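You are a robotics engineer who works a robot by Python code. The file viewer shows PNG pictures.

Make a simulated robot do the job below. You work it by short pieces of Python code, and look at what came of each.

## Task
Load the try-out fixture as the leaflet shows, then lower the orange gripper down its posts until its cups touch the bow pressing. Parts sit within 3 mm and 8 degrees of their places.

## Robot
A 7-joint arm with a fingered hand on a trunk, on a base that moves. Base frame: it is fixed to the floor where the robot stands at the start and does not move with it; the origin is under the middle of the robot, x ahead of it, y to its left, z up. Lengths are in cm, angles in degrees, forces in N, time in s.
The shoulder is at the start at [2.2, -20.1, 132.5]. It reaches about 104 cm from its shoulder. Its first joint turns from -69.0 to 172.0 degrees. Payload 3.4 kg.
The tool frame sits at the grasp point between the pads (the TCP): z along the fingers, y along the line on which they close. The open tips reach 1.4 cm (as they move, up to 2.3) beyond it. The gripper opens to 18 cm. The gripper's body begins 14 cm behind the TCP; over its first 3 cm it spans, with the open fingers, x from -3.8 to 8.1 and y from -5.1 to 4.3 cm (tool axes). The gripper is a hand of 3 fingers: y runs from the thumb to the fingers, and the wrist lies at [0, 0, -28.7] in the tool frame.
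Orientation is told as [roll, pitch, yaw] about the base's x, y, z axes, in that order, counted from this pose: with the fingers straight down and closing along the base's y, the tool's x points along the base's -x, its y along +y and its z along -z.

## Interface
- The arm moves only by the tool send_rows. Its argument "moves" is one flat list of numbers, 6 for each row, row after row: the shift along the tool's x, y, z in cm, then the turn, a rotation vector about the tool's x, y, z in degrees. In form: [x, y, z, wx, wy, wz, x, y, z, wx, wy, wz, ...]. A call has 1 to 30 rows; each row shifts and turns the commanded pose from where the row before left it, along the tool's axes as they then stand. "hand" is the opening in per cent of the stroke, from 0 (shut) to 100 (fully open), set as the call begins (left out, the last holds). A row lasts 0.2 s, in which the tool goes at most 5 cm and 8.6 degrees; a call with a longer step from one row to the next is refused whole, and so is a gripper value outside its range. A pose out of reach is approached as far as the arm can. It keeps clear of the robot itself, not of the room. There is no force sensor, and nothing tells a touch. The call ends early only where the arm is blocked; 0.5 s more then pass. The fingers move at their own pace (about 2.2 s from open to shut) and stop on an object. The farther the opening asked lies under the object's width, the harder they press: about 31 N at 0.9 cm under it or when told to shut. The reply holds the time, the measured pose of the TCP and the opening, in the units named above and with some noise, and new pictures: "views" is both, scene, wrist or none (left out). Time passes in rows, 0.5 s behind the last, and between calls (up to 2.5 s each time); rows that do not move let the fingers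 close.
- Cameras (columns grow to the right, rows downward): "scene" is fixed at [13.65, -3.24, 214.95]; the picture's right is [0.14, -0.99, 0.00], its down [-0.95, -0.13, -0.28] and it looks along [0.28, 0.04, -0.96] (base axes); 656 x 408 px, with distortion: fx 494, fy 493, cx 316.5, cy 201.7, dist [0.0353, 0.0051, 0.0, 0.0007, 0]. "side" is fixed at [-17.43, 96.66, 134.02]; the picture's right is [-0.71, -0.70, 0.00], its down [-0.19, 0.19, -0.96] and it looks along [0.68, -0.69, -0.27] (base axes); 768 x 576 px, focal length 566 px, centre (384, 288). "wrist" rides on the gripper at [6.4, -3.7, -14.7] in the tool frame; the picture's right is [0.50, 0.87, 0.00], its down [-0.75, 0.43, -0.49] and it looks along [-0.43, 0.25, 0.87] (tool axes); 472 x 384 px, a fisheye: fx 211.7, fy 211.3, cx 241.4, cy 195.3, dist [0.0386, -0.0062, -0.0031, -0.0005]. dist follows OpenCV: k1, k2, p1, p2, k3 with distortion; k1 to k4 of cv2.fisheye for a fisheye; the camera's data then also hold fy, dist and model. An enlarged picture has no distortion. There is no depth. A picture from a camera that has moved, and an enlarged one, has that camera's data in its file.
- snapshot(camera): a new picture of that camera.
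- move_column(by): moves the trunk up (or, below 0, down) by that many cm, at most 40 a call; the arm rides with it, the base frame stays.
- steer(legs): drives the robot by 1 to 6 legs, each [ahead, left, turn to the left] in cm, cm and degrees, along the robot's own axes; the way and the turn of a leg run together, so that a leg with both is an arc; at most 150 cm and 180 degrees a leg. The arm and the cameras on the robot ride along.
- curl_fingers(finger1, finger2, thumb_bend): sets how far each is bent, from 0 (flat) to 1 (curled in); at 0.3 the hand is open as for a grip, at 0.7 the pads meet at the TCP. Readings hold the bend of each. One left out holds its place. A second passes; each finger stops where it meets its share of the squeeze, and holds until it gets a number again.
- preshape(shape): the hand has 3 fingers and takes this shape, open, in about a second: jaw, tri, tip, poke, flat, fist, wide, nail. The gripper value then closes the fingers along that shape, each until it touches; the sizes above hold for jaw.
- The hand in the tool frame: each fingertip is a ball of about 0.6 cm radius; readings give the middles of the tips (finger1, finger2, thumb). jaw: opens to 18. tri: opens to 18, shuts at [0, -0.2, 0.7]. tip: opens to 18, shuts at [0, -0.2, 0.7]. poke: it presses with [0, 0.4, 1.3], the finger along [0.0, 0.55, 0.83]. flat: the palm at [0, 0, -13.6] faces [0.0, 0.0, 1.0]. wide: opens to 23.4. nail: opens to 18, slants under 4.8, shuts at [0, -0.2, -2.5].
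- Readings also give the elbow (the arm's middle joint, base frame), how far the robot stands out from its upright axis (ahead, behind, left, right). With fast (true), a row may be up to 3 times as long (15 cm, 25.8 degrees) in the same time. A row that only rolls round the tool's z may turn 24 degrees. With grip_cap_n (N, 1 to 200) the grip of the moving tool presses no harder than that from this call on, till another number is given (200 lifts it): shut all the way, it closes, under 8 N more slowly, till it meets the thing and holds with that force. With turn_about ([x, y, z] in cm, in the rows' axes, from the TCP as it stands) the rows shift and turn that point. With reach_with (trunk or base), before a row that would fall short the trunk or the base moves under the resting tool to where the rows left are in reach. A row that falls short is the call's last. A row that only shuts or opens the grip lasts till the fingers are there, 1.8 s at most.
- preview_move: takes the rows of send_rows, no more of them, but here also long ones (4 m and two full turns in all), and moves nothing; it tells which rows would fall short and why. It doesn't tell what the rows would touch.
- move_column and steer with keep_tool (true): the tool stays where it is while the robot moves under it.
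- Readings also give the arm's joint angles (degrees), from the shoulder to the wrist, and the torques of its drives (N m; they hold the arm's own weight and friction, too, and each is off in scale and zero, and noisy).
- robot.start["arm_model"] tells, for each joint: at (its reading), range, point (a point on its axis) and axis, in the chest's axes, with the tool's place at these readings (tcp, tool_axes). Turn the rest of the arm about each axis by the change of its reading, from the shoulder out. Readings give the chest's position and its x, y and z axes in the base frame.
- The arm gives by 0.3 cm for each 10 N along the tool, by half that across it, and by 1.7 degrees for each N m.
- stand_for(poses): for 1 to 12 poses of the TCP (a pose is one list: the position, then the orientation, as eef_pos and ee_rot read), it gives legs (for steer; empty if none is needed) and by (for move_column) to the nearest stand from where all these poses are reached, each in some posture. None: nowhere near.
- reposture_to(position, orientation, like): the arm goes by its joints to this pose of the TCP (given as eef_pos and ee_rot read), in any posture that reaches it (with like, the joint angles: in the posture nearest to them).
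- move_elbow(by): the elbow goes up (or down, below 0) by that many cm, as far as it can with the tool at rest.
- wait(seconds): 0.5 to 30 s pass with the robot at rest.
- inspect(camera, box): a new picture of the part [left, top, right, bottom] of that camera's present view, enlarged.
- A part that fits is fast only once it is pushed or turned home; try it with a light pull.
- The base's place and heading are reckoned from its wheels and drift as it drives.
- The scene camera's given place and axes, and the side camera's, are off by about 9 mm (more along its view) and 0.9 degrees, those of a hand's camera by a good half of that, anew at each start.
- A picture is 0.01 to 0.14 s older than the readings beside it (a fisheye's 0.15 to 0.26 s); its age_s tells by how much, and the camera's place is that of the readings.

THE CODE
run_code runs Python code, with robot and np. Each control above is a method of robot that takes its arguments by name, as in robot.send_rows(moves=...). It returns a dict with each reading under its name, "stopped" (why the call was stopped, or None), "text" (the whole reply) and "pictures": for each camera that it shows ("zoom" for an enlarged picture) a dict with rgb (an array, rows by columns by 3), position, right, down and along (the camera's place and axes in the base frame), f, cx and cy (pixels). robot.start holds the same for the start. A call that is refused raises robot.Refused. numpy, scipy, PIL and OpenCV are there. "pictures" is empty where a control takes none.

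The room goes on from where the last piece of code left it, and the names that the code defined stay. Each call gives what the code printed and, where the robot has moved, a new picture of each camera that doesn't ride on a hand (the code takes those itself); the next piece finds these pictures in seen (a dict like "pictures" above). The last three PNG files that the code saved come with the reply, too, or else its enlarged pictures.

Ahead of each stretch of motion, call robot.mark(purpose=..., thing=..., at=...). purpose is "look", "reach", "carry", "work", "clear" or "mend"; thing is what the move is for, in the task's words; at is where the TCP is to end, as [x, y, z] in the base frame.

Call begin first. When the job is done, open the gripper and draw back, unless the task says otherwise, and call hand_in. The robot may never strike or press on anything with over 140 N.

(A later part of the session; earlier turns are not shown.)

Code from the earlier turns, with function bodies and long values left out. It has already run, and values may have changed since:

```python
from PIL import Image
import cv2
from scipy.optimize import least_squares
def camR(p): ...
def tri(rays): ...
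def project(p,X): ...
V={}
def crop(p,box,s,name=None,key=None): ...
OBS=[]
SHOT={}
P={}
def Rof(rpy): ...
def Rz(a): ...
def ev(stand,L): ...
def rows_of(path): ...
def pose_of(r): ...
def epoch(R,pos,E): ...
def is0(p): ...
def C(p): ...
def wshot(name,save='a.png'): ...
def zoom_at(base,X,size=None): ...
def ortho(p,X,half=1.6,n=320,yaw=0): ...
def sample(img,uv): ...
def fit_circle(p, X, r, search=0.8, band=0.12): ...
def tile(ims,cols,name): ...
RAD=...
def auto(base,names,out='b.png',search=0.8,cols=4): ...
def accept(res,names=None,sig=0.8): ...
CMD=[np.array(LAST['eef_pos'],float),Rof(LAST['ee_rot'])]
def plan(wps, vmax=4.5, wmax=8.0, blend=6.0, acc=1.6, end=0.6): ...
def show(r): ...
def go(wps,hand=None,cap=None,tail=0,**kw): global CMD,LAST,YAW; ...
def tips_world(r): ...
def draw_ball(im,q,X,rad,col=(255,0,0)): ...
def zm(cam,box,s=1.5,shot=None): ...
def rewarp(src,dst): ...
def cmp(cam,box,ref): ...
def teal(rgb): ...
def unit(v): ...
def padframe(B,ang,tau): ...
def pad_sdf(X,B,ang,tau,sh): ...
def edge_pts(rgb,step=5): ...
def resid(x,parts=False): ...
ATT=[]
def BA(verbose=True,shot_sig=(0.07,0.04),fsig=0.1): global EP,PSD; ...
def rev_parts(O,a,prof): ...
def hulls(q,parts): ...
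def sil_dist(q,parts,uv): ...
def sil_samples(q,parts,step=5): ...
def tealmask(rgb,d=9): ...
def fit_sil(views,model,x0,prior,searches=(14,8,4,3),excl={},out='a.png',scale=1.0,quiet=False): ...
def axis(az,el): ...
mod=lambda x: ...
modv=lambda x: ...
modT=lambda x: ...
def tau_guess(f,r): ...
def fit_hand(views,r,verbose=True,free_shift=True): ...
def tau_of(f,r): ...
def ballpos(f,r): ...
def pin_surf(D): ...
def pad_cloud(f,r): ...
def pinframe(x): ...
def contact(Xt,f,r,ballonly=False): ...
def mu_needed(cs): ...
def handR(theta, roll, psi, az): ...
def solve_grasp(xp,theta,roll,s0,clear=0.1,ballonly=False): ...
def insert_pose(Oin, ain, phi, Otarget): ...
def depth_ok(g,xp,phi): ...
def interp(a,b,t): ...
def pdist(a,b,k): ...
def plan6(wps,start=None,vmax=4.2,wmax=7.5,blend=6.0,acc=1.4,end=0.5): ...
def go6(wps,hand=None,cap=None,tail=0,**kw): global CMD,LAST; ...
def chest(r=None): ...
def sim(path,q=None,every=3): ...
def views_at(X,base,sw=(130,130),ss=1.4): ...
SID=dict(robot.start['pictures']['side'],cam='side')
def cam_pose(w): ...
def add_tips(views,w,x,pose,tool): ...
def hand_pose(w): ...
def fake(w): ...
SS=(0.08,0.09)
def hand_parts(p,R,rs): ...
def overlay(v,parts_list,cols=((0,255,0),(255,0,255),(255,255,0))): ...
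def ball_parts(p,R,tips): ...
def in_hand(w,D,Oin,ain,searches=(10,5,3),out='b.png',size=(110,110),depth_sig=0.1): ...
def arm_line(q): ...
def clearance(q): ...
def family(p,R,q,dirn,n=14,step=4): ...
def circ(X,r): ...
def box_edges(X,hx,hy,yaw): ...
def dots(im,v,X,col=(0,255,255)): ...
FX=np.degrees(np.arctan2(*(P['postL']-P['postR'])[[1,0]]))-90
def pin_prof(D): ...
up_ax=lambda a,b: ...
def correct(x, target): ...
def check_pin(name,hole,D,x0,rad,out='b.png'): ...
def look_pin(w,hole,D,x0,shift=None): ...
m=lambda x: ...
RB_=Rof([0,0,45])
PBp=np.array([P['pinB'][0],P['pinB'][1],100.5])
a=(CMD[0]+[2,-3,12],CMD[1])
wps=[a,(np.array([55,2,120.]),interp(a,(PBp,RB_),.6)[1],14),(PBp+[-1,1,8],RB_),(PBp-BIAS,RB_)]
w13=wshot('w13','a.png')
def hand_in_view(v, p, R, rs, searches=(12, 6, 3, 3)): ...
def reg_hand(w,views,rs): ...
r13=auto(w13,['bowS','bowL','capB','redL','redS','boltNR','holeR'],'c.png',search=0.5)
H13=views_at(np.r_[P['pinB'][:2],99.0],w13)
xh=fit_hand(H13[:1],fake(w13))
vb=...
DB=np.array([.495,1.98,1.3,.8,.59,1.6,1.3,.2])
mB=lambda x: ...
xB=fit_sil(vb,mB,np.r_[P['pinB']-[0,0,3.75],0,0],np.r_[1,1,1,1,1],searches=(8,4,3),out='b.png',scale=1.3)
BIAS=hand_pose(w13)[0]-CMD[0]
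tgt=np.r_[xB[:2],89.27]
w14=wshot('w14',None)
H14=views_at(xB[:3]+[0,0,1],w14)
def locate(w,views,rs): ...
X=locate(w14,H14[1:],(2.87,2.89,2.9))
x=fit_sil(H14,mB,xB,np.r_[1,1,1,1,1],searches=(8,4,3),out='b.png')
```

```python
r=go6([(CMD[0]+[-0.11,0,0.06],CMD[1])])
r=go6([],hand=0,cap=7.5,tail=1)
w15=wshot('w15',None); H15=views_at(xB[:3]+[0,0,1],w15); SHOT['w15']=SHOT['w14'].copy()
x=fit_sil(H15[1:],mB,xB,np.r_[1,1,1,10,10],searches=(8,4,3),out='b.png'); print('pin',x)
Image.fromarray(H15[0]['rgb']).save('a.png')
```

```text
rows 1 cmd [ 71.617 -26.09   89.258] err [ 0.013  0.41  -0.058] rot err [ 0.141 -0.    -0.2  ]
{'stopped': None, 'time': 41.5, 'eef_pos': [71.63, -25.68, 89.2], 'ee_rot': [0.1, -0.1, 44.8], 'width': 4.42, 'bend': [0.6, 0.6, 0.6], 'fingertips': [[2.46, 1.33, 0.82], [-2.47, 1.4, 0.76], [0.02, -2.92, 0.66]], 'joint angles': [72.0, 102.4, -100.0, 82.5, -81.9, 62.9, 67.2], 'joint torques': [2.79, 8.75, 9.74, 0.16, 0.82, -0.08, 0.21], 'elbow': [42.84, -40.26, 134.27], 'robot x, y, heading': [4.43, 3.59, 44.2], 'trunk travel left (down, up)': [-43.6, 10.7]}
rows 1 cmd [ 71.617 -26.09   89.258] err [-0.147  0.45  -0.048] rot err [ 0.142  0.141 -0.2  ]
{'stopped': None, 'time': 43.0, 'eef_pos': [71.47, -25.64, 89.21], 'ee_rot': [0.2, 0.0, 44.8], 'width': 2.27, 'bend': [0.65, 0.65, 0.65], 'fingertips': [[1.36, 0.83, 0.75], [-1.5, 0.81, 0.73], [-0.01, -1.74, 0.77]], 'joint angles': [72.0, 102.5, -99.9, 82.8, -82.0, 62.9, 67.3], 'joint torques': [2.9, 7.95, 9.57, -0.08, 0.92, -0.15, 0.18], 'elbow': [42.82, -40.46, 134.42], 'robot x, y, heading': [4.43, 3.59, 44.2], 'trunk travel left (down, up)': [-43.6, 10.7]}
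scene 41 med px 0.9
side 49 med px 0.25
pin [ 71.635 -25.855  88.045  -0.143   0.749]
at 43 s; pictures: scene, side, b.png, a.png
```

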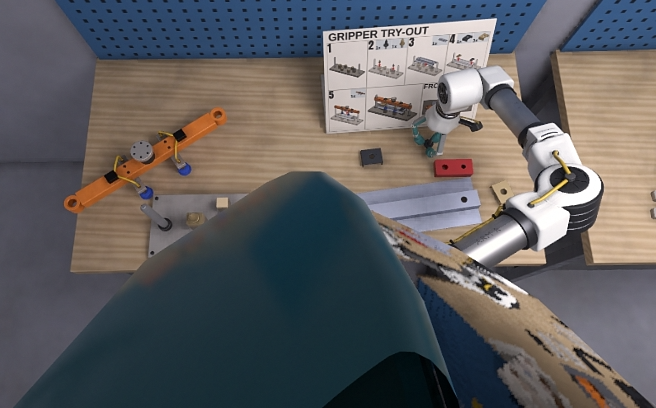

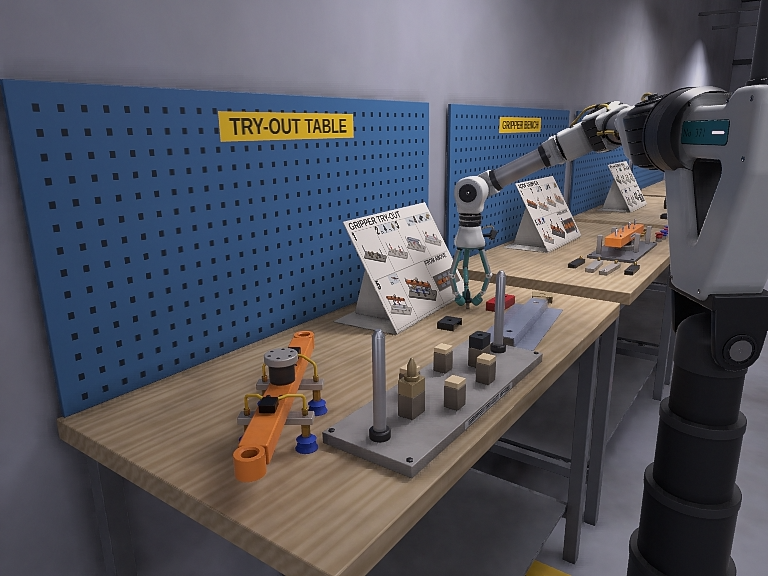

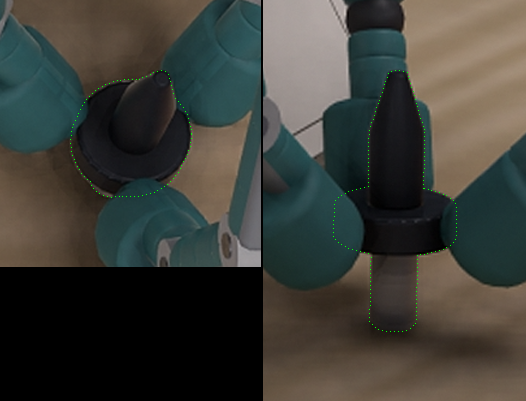

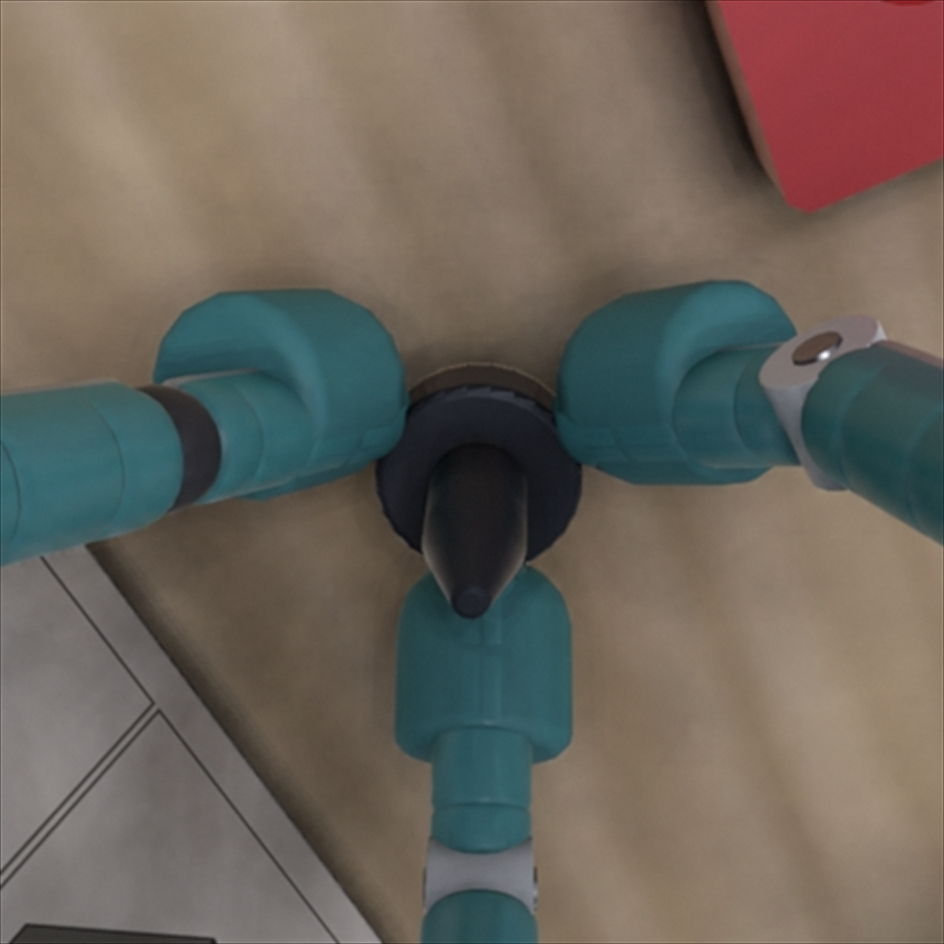

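```python
robot.mark(purpose='carry',thing='black locating pin',at=[44.6,7.5,95.6])
BIAS=np.array([-0.05,0.27,0.05]); HR=P['holeR'].copy()
Ry=lambda y:Rof([0,0,y])
wps=[(CMD[0]+[-1,1,12],Ry(50),6),(np.array([58,5,108.]),Ry(125),10),(HR+[0.5,0.5,11.5]-BIAS,Ry(165),4),(HR+[0,0,6.5]-BIAS,Ry(165))]
path=plan6(wps)
print(len(path),[ (round(float(np.linalg.norm((p-P['postR'])[:2])),1),round(float(p[2]),1)) for p,R in path[8:]])
r=go6(wps,vmax=4.0,wmax=7.5,acc=1.1,end=0.4)
w16=wshot('w16','a.png')
```

```text
24 [(23.1, 103.9), (20.7, 104.5), (18.4, 105.2), (16.5, 105.8), (15.0, 106.5), (13.8, 107.0), (12.8, 107.3), (11.8, 107.4), (10.8, 107.3), (9.8, 107.0), (9.0, 106.6), (8.8, 106.2), (9.0, 105.0), (8.9, 102.7), (8.8, 101.3), (8.7, 100.9)]
rows 24 cmd [ 44.627   7.227 100.853] err [-0.007  0.403  0.097] rot err [ 0.202  0.36  -0.5  ]
{'stopped': None, 'time': 48.2, 'eef_pos': [44.62, 7.63, 100.95], 'ee_rot': [-0.1, -0.4, 164.5], 'width': 2.31, 'bend': [0.66, 0.66, 0.64], 'fingertips': [[1.36, 0.83, 0.75], [-1.5, 0.81, 0.73], [0.03, -1.63, 0.7]], 'joint angles': [77.2, 74.5, -79.3, 132.0, -94.0, 90.8, 26.8], 'joint torques': [11.11, 4.08, 8.5, 1.7, 1.0, -0.27, 0.12], 'elbow': [54.54, -26.17, 129.75], 'robot x, y, heading': [4.43, 3.59, 44.2], 'trunk travel left (down, up)': [-43.1, 11.1]}
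at 48 s; pictures: scene, side, a.png
```

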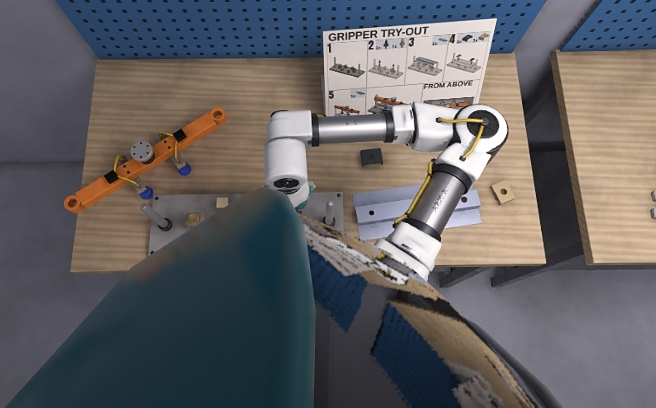

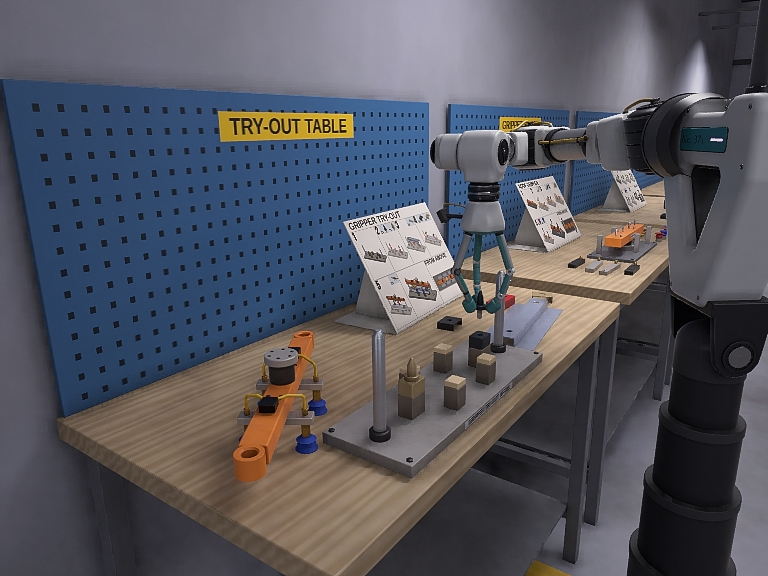

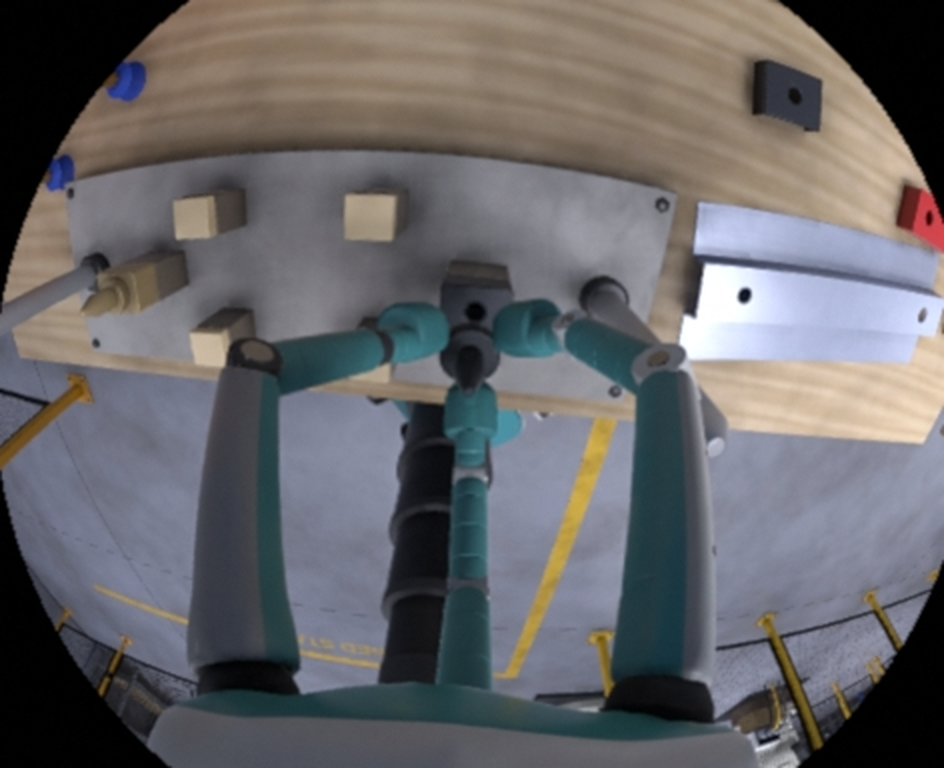

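```python
RAD['holeR']=.65
r16=auto(w16,['holeR','bowS','bowL','capB','boltFL','boltFR','boltNL','boltNR','postR'],'c.png',search=0.5,cols=5)
p,R=hand_pose(w16)
vw=crop(zoom_at(w16,p-[0,0,2.5],(84,84)),[0,0,472,472],2); vs=crop(zoom_at(SID,p-[0,0,2.5],(80,60)),[0,0,768,576],1.3)
xh=fit_hand([vw],fake(w16))
reg_hand(w16,[vs],xh[:3])
accept(r16,['holeR'],1.2); accept(r16,['bowS','capB'],1.0); accept(r16,['boltFR','boltNR'],1.5); accept(r16,['boltFL','boltNL','bowL'],2.5)
BA(['holeL','holeR','postL','postR','bowS','bowL'],shot_sig=SS)
p,R=hand_pose(w16); HR=P['holeR'].copy()
x16=fit_sil([vw,vs],mB,np.r_[p-[0,0,1.2],0,0],np.r_[1,1,1,10,10],searches=(12,6,4,3),out='/tmp/x.png'); print(x16,'offset',x16[:3]-HR,'stub end',x16[:3]-up_ax(*x16[3:5])*1.98-HR,'hand',p)
for v,fn in ((vw,'a'),(vs,'b')):
    im=overlay(v,[mB(x16)]); dots(im,v,circ(HR,.65)); dots(im,v,box_edges(HR,1.5,2.0,FX)); Image.fromarray(im).save(fn+'.png')
```

```text
holeR d [-0.087 -0.002] r 0.623 e 0.022
bowS d [-0.042  0.045] r 0.683 e 0.006
bowL d [-0.12   0.153] r 0.835 e 0.022
capB d [-0.094  0.042] r 0.660 e 0.015
boltFL d [0.001 0.04 ] r 0.584 e 0.026
boltFR d [-0.031  0.072] r 0.528 e 0.015
boltNL d [0.018 0.001] r 0.595 e 0.021
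boltNR d [-0.001  0.106] r 0.540 e 0.021
postR d [-0.034  0.015] r 0.412 e 0.004
r [1.656 1.586 1.69 ] z [0.653 0.658 0.755] tau [42.766 36.998 29.409]
shift (base axes) [[-0.022  0.035  0.002]] [360] [0.006]
side pads 189 of 288 med px 1.80 shift [-0.063 -0.021 -0.06 ]
chi2 69.5 dof 246 EP [ 0.12  -0.043 -0.263]
scene [-0.113  0.097  0.009 -0.514 -0.032  0.162 -0.003] +- [0.088 0.088 0.11  0.22  0.218 0.225]
side [ 0.317 -0.039 -0.782 -0.328 -0.373  0.83   0.011] +- [0.046 0.111 0.072 0.285 0.116 0.311]
wrist [-0.04  -0.121  0.218  0.431  0.344 -0.886 -0.024] +- [0.067 0.08  0.081 0.028 0.025 0.045]
w0 [ 0.038  0.001 -0.024 -0.009 -0.018 -0.006]
w1 [-0.01   0.003  0.015  0.004 -0.022  0.029]
w13 [ 0.007 -0.007  0.029  0.008 -0.012 -0.029]
w16 [ 0.019  0.032 -0.028 -0.006 -0.025 -0.036]
w2 [-0.035  0.003 -0.014 -0.05   0.03   0.085]
w4 [ 0.002  0.002 -0.001  0.038  0.031 -0.051]
holeL [40.916 32.175 94.458] [0.105 0.107 0.061]
holeR [44.557  7.483 94.468] [0.074 0.071 0.06 ]
postL [ 39.6    41.055 105.625] [0.118 0.119 0.059]
postR [ 45.918  -1.393 105.628] [0.064 0.065 0.058]
bowS [ 49.898 -12.297  88.53 ] [0.057 0.056 0.056]
bowL [ 56.783 -36.272  88.515] [0.053 0.053 0.056]
wrist 124 med px 1.34
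side 86 med px 0.28
[44.731  7.629 99.867 -0.365 -0.676] offset [0.174 0.147 5.399] stub end [0.187 0.17  3.419] hand [ 44.742   7.542 101.059]
at 48 s; pictures: x.png, a.png, b.png
```

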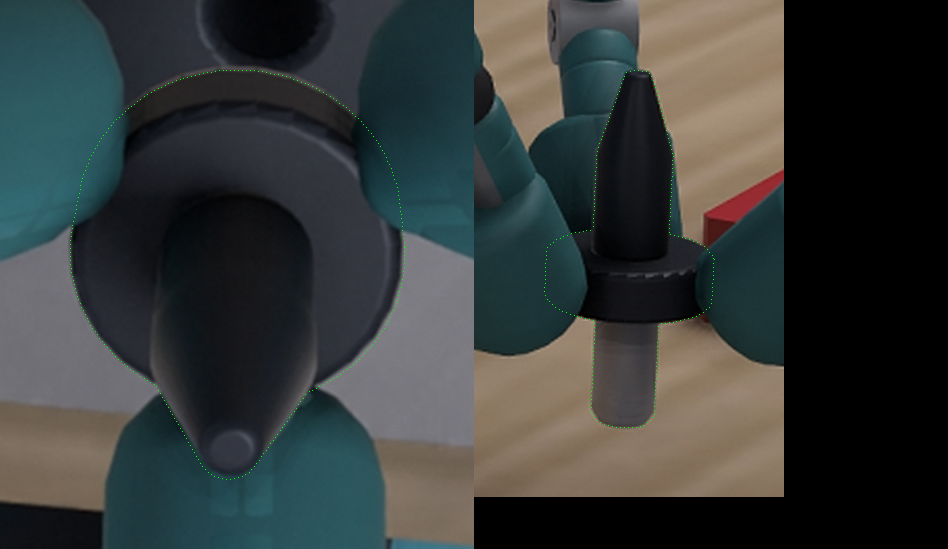

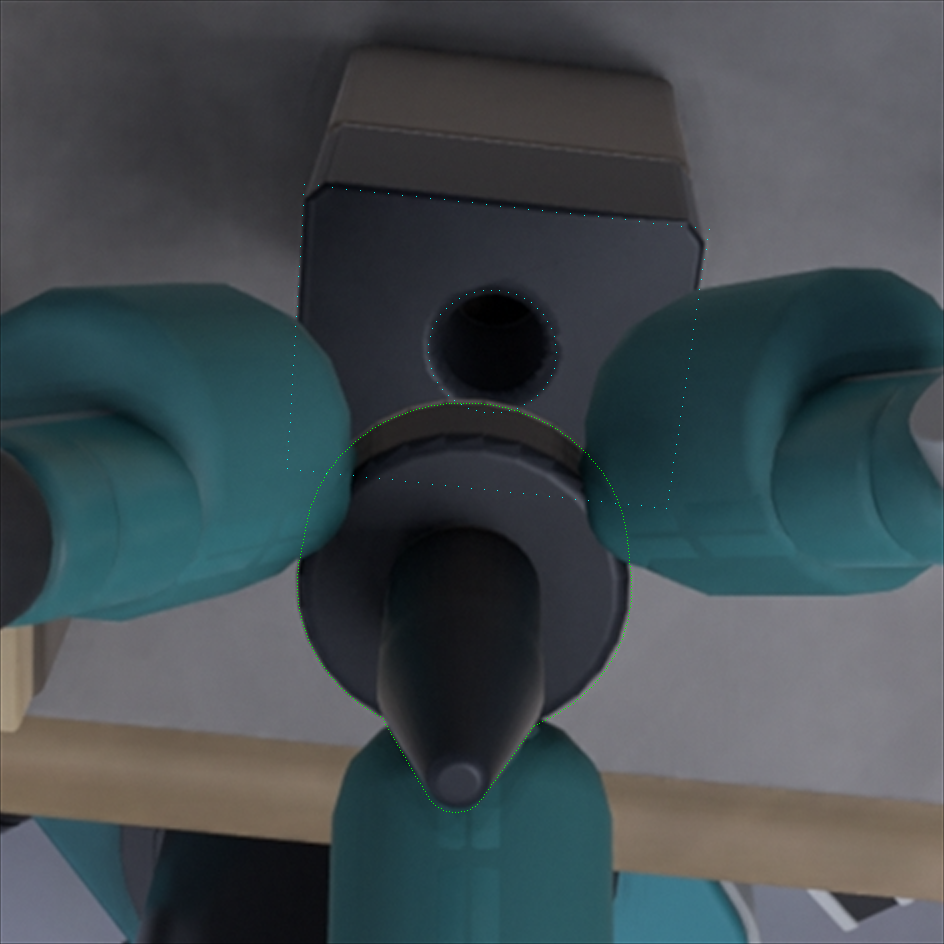

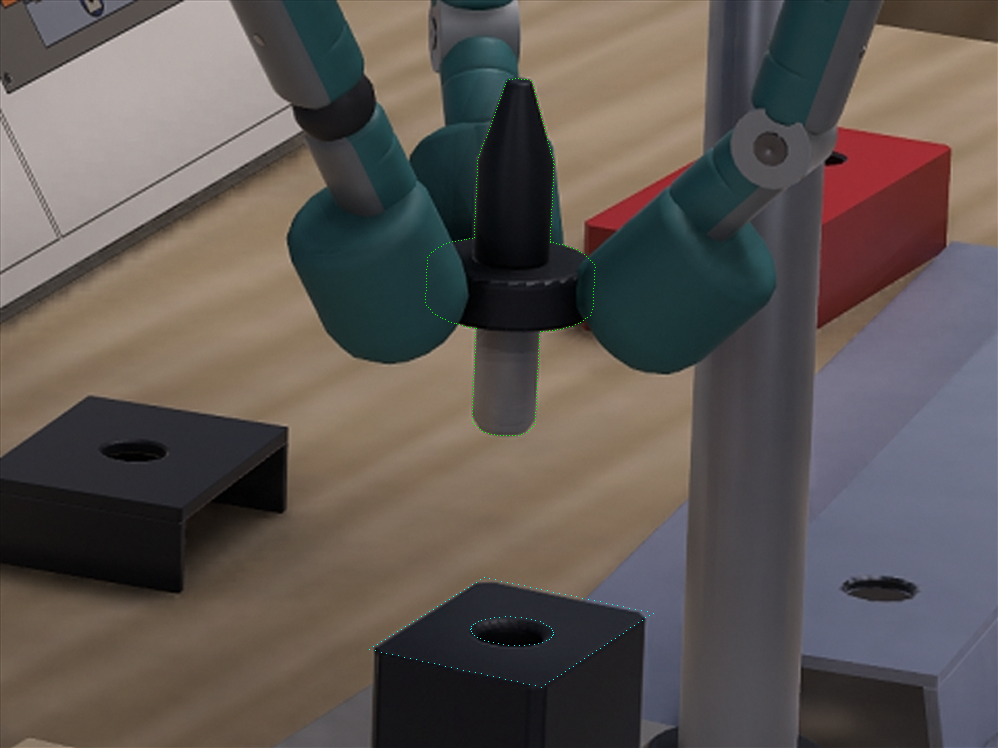

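```python
HP=hand_pose(w16)[0]; tg=correct(x16,HR+[0,0,2.4]); print(tg[0]-CMD[0])
Oin,ain=hand_pose(w16)[1].T@(x16[:3]-HP),hand_pose(w16)[1].T@up_ax(*x16[3:5])
r=go6([(tg[0]+[0,0,1.5],tg[1],1),tg],vmax=1.0,wmax=1.2,acc=.5,end=.2)
w17=wshot('w17',None); p,R=hand_pose(w17)
vw=crop(zoom_at(w17,HR+[0,0,2.5],(100,100)),[0,0,472,472],2); vs=crop(zoom_at(SID,HR+[0,0,2.5],(80,60)),[0,0,768,576],1.3)
r17=auto(w17,['bowS','capB','boltFR','boltNR','boltFL'],'c.png',search=0.4,cols=5)
xh=fit_hand([vw],fake(w17)); reg_hand(w17,[vs],xh[:3])
accept(r17,['bowS','capB'],1.0); accept(r17,['boltFR','boltNR'],1.5)
BA(['holeR'],shot_sig=SS); HR=P['holeR'].copy(); p,R=hand_pose(w17)
x17=fit_sil([vw,vs],mB,np.r_[p+R@Oin,0,0],np.r_[1,1,1,10,10],searches=(8,4,3),out='/tmp/x.png'); print(x17,'offset',x17[:3]-HR,'stub end',x17[:3]-up_ax(*x17[3:5])*1.98-HR,'via hand',p+R@Oin-HR)
for v,fn in ((vw,'a'),(vs,'b')):
    im=overlay(v,[mB(x17)]); dots(im,v,circ(HR,.65)); dots(im,v,box_edges(HR,1.5,2.0,FX)); Image.fromarray(im).save(fn+'.png')
```

```text
[-0.167 -0.133 -2.998]
rows 6 cmd [44.46   7.094 97.854] err [-0.05   0.416  0.206] rot err [0.368 0.029 0.1  ]
{'stopped': None, 'time': 50.3, 'eef_pos': [44.41, 7.51, 98.06], 'ee_rot': [0.4, -0.3, 165.1], 'width': 2.25, 'bend': [0.66, 0.66, 0.64], 'fingertips': [[1.51, 0.7, 0.73], [-1.42, 0.73, 0.69], [-0.01, -1.83, 0.74]], 'joint angles': [73.9, 74.1, -81.0, 131.6, -97.8, 88.2, 26.4], 'joint torques': [10.36, 4.84, 8.68, 2.44, 0.93, -0.26, 0.22], 'elbow': [54.2, -26.41, 129.01], 'robot x, y, heading': [4.43, 3.59, 44.2], 'trunk travel left (down, up)': [-43.1, 11.1]}
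bowS d [-0.167  0.116] r 0.685 e 0.007
capB d [-0.185  0.133] r 0.658 e 0.017
boltFR d [-0.154  0.176] r 0.531 e 0.016
boltNR d [-0.108  0.193] r 0.548 e 0.019
boltFL d [-0.112  0.065] r 0.571 e 0.019
r [1.574 1.651 1.76 ] z [0.762 0.61  0.568] tau [43.016 43.266 27.839]
shift (base axes) [[0.09  0.044 0.002]] [363] [0.008]
side pads 200 of 290 med px 1.03 shift [0.099 0.049 0.045]
chi2 73.7 dof 256 EP [ 0.065 -0.075 -0.251]
scene [-0.117  0.117  0.033 -0.529 -0.028  0.05  -0.004] +- [0.086 0.087 0.106 0.219 0.216 0.213]
side [ 0.317 -0.01  -0.78  -0.33  -0.364  0.647  0.013] +- [0.043 0.108 0.069 0.277 0.106 0.294]
wrist [-0.027 -0.14   0.244  0.428  0.342 -0.898 -0.031] +- [0.064 0.073 0.074 0.027 0.024 0.043]
w0 [ 0.04   0.003 -0.022 -0.01  -0.022 -0.001]
w1 [-0.009 -0.005  0.01  -0.024 -0.016  0.046]
w13 [ 0.009 -0.007  0.026 -0.007  0.001 -0.031]
w16 [ 0.007  0.032 -0.029 -0.063  0.    -0.036]
w17 [ 0.029 -0.001 -0.003  0.104 -0.047 -0.009]
w2 [-0.027  0.006 -0.017 -0.051  0.032  0.08 ]
w4 [ 0.003  0.001 -0.002  0.039  0.034 -0.06 ]
holeR [44.494  7.51  94.46 ] [0.061 0.06  0.054]
wrist 116 med px 0.59
side 90 med px 1.78
[44.595  7.571 96.858  1.943  1.767] offset [0.1   0.062 2.398] stub end [0.033 0.001 0.42 ] via hand [0.054 0.018 2.444]
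at 50 s; pictures: scene, side, x.png, a.png, b.png
```

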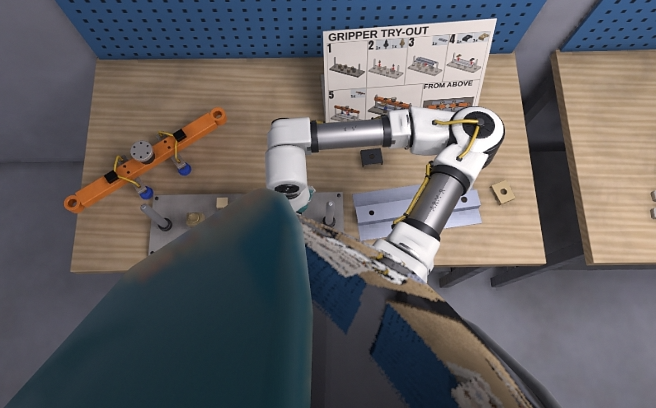

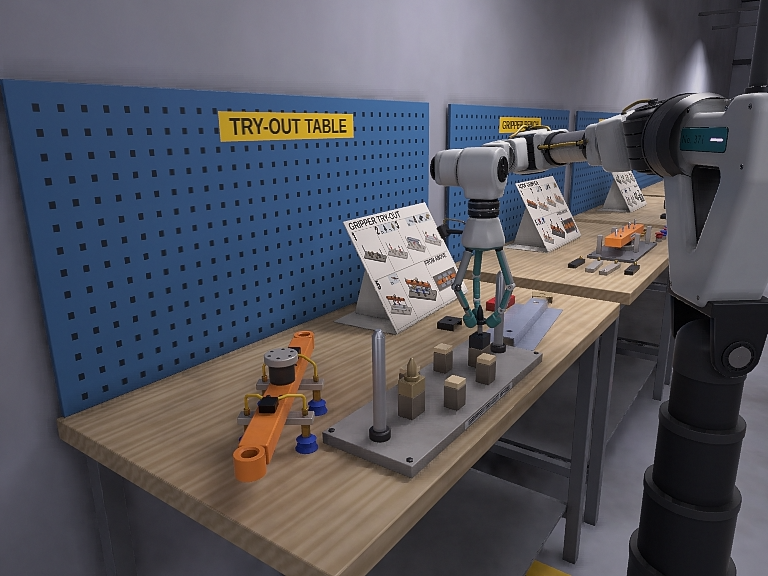

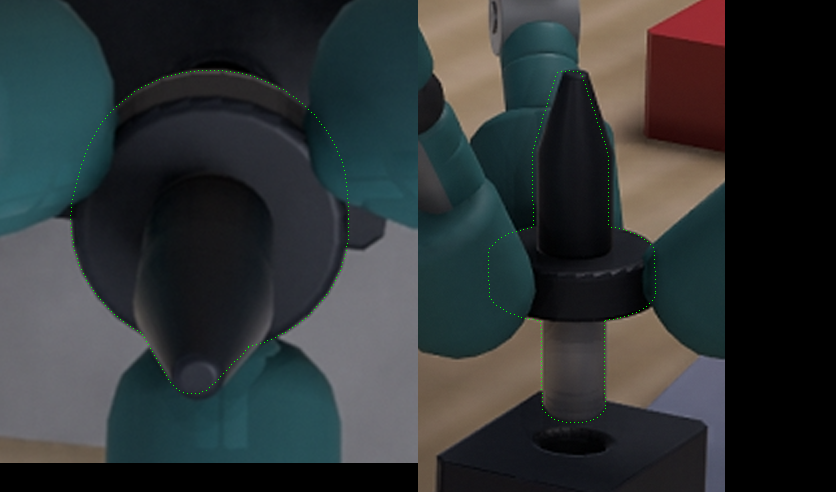

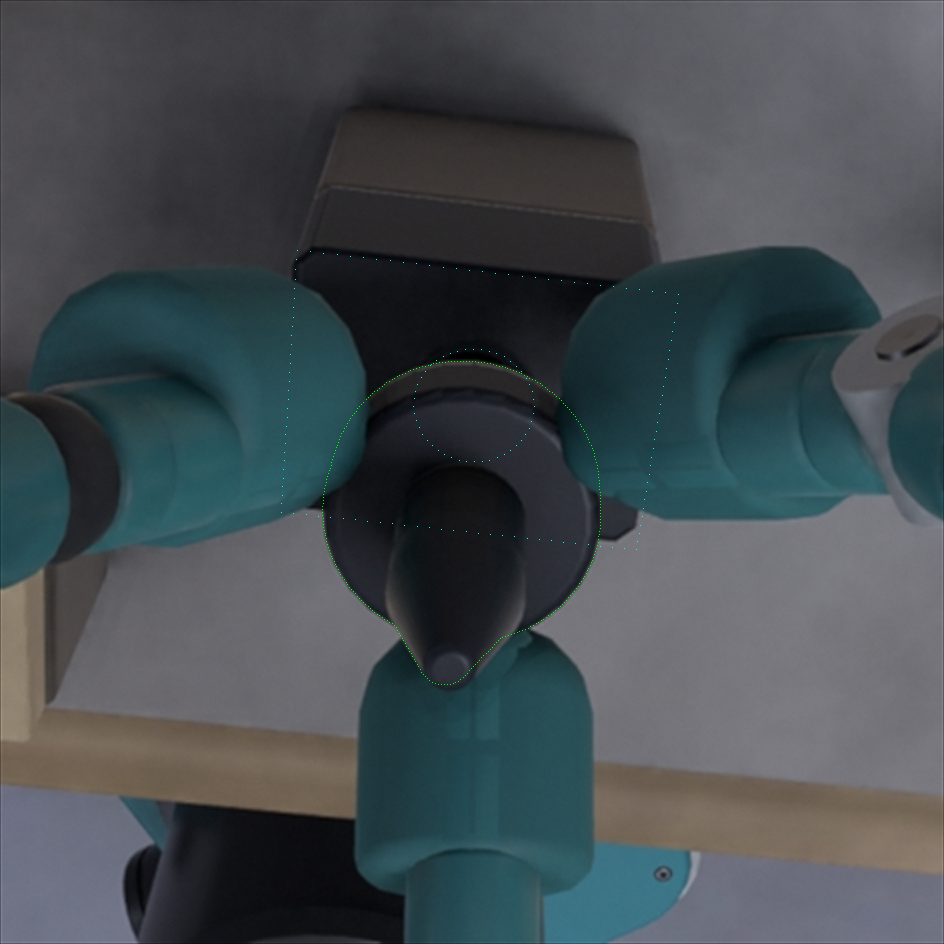

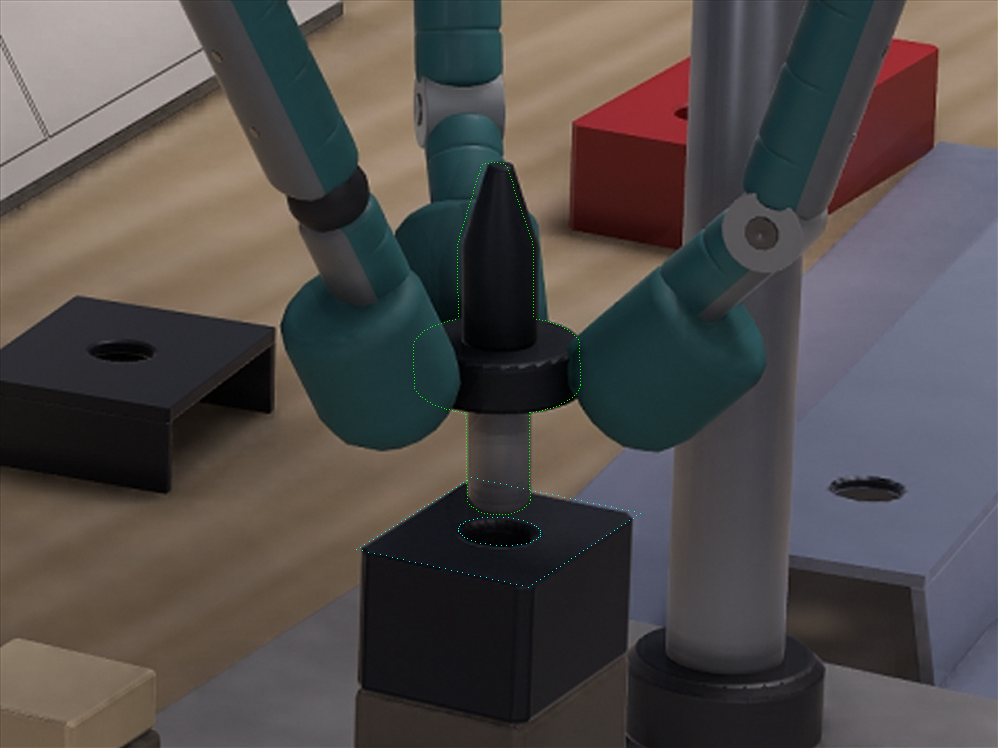

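```python
HP=hand_pose(w17)[0]; xx=x17.copy(); xx[3:5]=[1.4,1.2]; xx[:2]=HR[:2]+[0.07,0.04]
tg=correct(xx,HR+[0,0,2.2]); print(tg[0]-CMD[0])
r=go6([(tg[0],tg[1],0.1),(tg[0]-[0,0,1.25],tg[1])],vmax=.35,wmax=2,acc=.35,end=.3)
w18=wshot('w18',None); x18=look_pin(w18,HR,DB,np.r_[HR+[0,0,0.95],0,0])
```

```text
[-0.1   -0.066 -0.201]
rows 5 cmd [44.36   7.029 96.403] err [-0.03   0.491  0.067] rot err [0.068 0.151 0.011]
{'stopped': None, 'time': 51.8, 'eef_pos': [44.33, 7.52, 96.47], 'ee_rot': [-0.8, 0.7, 165.0], 'width': 2.27, 'bend': [0.66, 0.66, 0.64], 'fingertips': [[1.45, 0.71, 0.72], [-1.45, 0.62, 0.73], [-0.01, -1.83, 0.74]], 'joint angles': [72.1, 74.5, -81.9, 132.8, -101.4, 86.1, 27.5], 'joint torques': [9.5, 4.67, 7.58, 2.83, 1.26, 0.06, 0.19], 'elbow': [54.17, -26.53, 128.4], 'robot x, y, heading': [4.43, 3.59, 44.2], 'trunk travel left (down, up)': [-43.1, 11.1]}
side 51 med px 0.24
side only [44.435  7.509 95.309 -0.846 -1.165] offset [-0.059 -0.001  0.849]
at 52 s; pictures: scene, side, x.png, a.png, b.png
```

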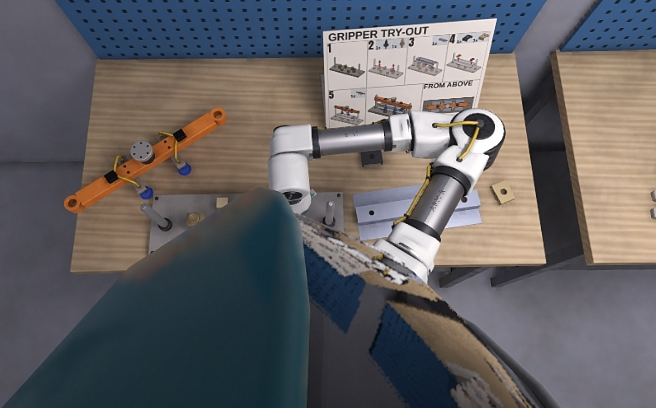

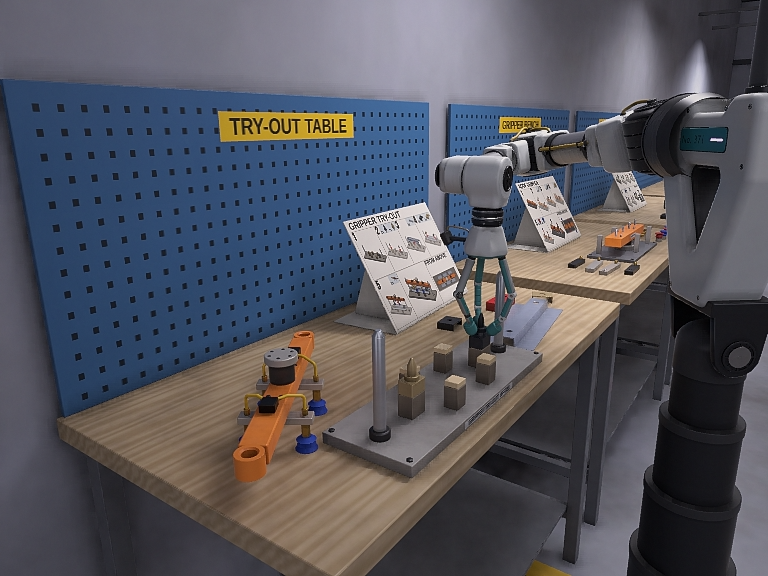

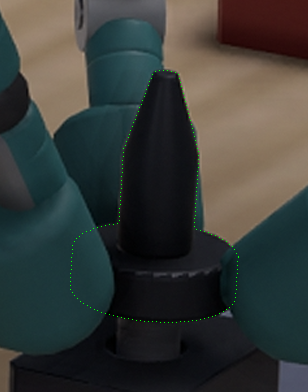

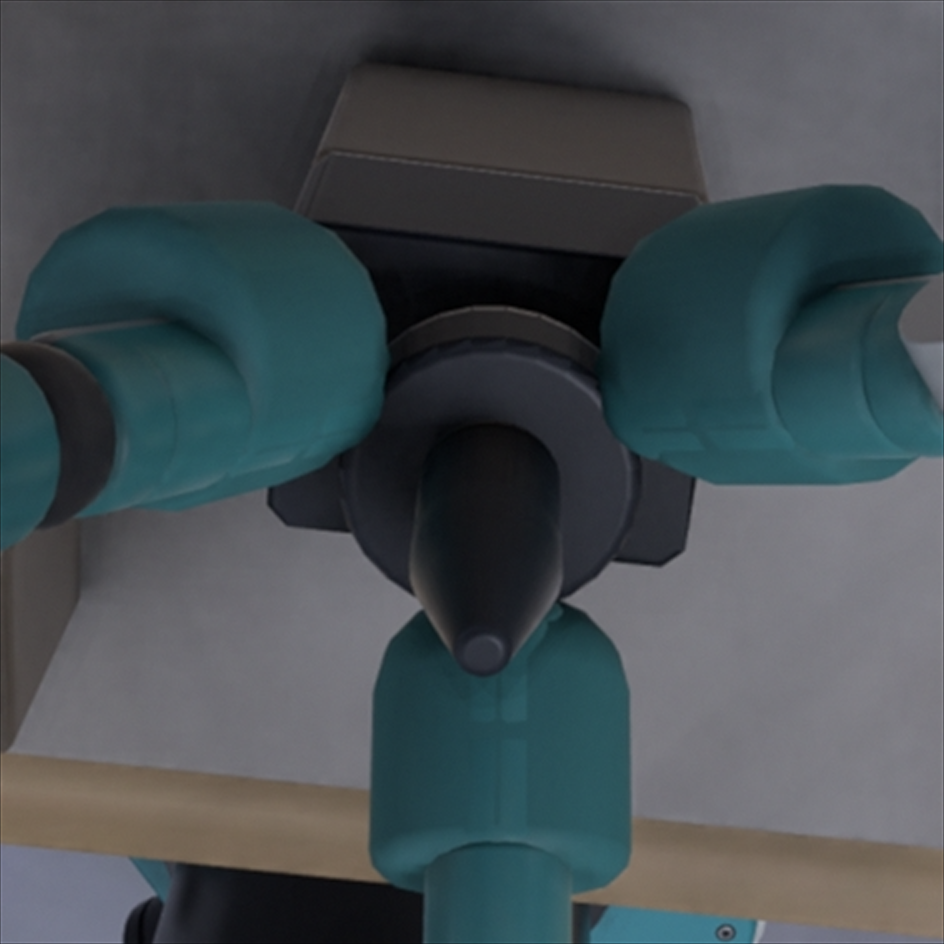

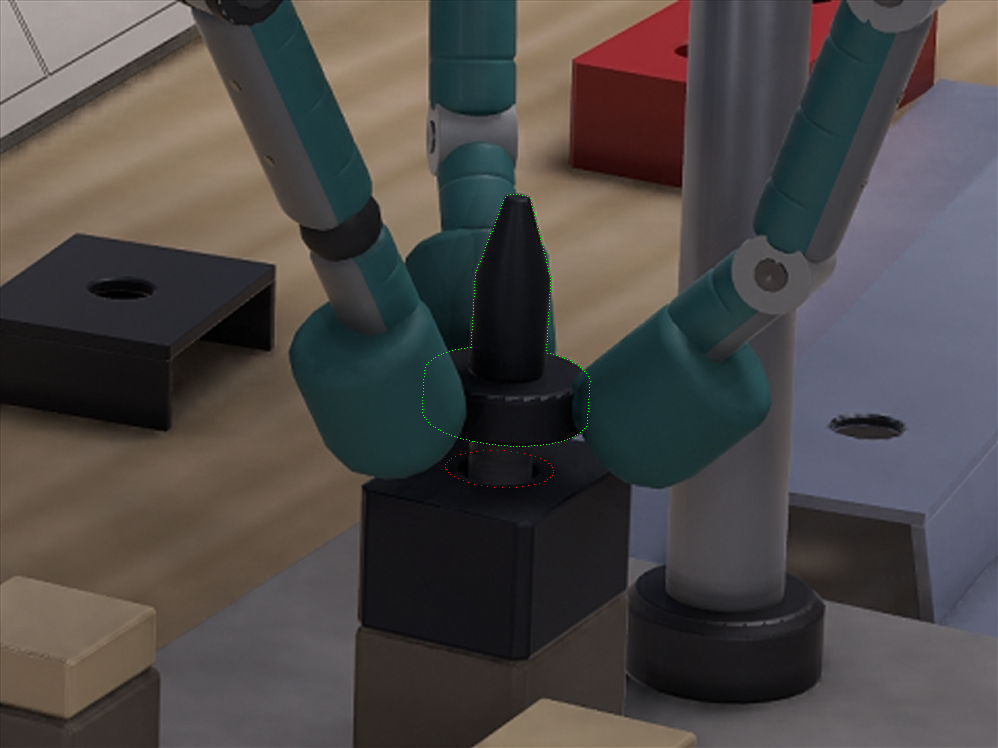

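```python
p,R=CMD
r=go6([(p+[0.04,0.02,-0.8],R)],vmax=.35,wmax=1,acc=.35,end=.2)
w19=wshot('w19',None); x19=look_pin(w19,HR,DB,np.r_[HR+[0,0,0.05],0,0])
if abs(x19[2]-HR[2])<0.3:
    robot.mark(purpose='clear',thing='black locating pin',at=[44.5,7.5,101])
    r=go6([],hand=25,tail=1)
    r=go6([(CMD[0]+[0,0,6],CMD[1])],vmax=2.2,acc=.9,end=1.4)
    vs=crop(zoom_at(SID,HR+[0,0,3],(80,60)),[0,0,768,576],1.3)
    x=fit_sil([vs],lambda x:rev_parts(x[:3],up_ax(x[3],x[4]),pin_prof(DB)[1:]),np.r_[HR,0,0],np.r_[.01,.01,1,1,1],searches=(8,4,3),out='c.png'); print(x[:3]-HR,x[3:])
```

```text
rows 4 cmd [44.4    7.049 95.603] err [-0.14   0.301  0.137] rot err [0.068 0.151 0.111]
{'stopped': None, 'time': 52.8, 'eef_pos': [44.26, 7.35, 95.74], 'ee_rot': [-0.8, 0.7, 165.1], 'width': 2.27, 'bend': [0.66, 0.66, 0.64], 'fingertips': [[1.45, 0.71, 0.72], [-1.45, 0.62, 0.73], [-0.01, -1.83, 0.74]], 'joint angles': [71.4, 74.3, -82.3, 132.5, -102.2, 85.5, 27.4], 'joint torques': [9.12, 5.68, 7.54, 2.46, 1.15, 0.19, 0.11], 'elbow': [54.07, -26.37, 128.39], 'robot x, y, heading': [4.43, 3.59, 44.2], 'trunk travel left (down, up)': [-43.1, 11.1]}
side 38 med px 0.22
side only [44.495  7.51  94.663  0.083 -1.781] offset [0.    0.    0.203]
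rows 1 cmd [44.4    7.049 95.603] err [-0.07   0.301  0.117] rot err [-0.028  0.177 -0.091]
{'stopped': None, 'time': 54.4, 'eef_pos': [44.33, 7.35, 95.72], 'ee_rot': [-0.7, 0.7, 164.9], 'width': 4.52, 'bend': [0.6, 0.6, 0.6], 'fingertips': [[2.6, 1.4, 0.73], [-2.47, 1.39, 0.68], [0.0, -2.85, 0.69]], 'joint angles': [71.3, 74.2, -82.3, 132.4, -102.4, 85.4, 27.5], 'joint torques': [10.68, 4.44, 8.34, 2.57, 0.97, -0.17, 0.16], 'elbow': [54.24, -26.09, 128.38], 'robot x, y, heading': [4.43, 3.58, 44.2], 'trunk travel left (down, up)': [-43.1, 11.1]}
rows 5 cmd [ 44.4     7.049 101.603] err [-0.04   0.181  0.037] rot err [0.068 0.151 0.011]
{'stopped': None, 'time': 55.8, 'eef_pos': [44.36, 7.23, 101.64], 'ee_rot': [-0.8, 0.7, 165.0], 'width': 4.47, 'bend': [0.6, 0.6, 0.6], 'fingertips': [[2.48, 1.54, 0.73], [-2.47, 1.39, 0.68], [0.0, -2.85, 0.69]], 'joint angles': [76.3, 75.2, -77.1, 133.7, -94.4, 91.8, 27.2], 'joint torques': [10.77, 4.02, 8.67, 1.5, 1.03, -0.09, 0.13], 'elbow': [53.89, -26.79, 129.73], 'robot x, y, heading': [4.43, 3.59, 44.2], 'trunk travel left (down, up)': [-43.1, 11.1]}
side 143 med px 0.25
[-0.002  0.    -0.044] [-0.405  0.431]
at 56 s; pictures: scene, side, a.png, b.png, c.png
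```

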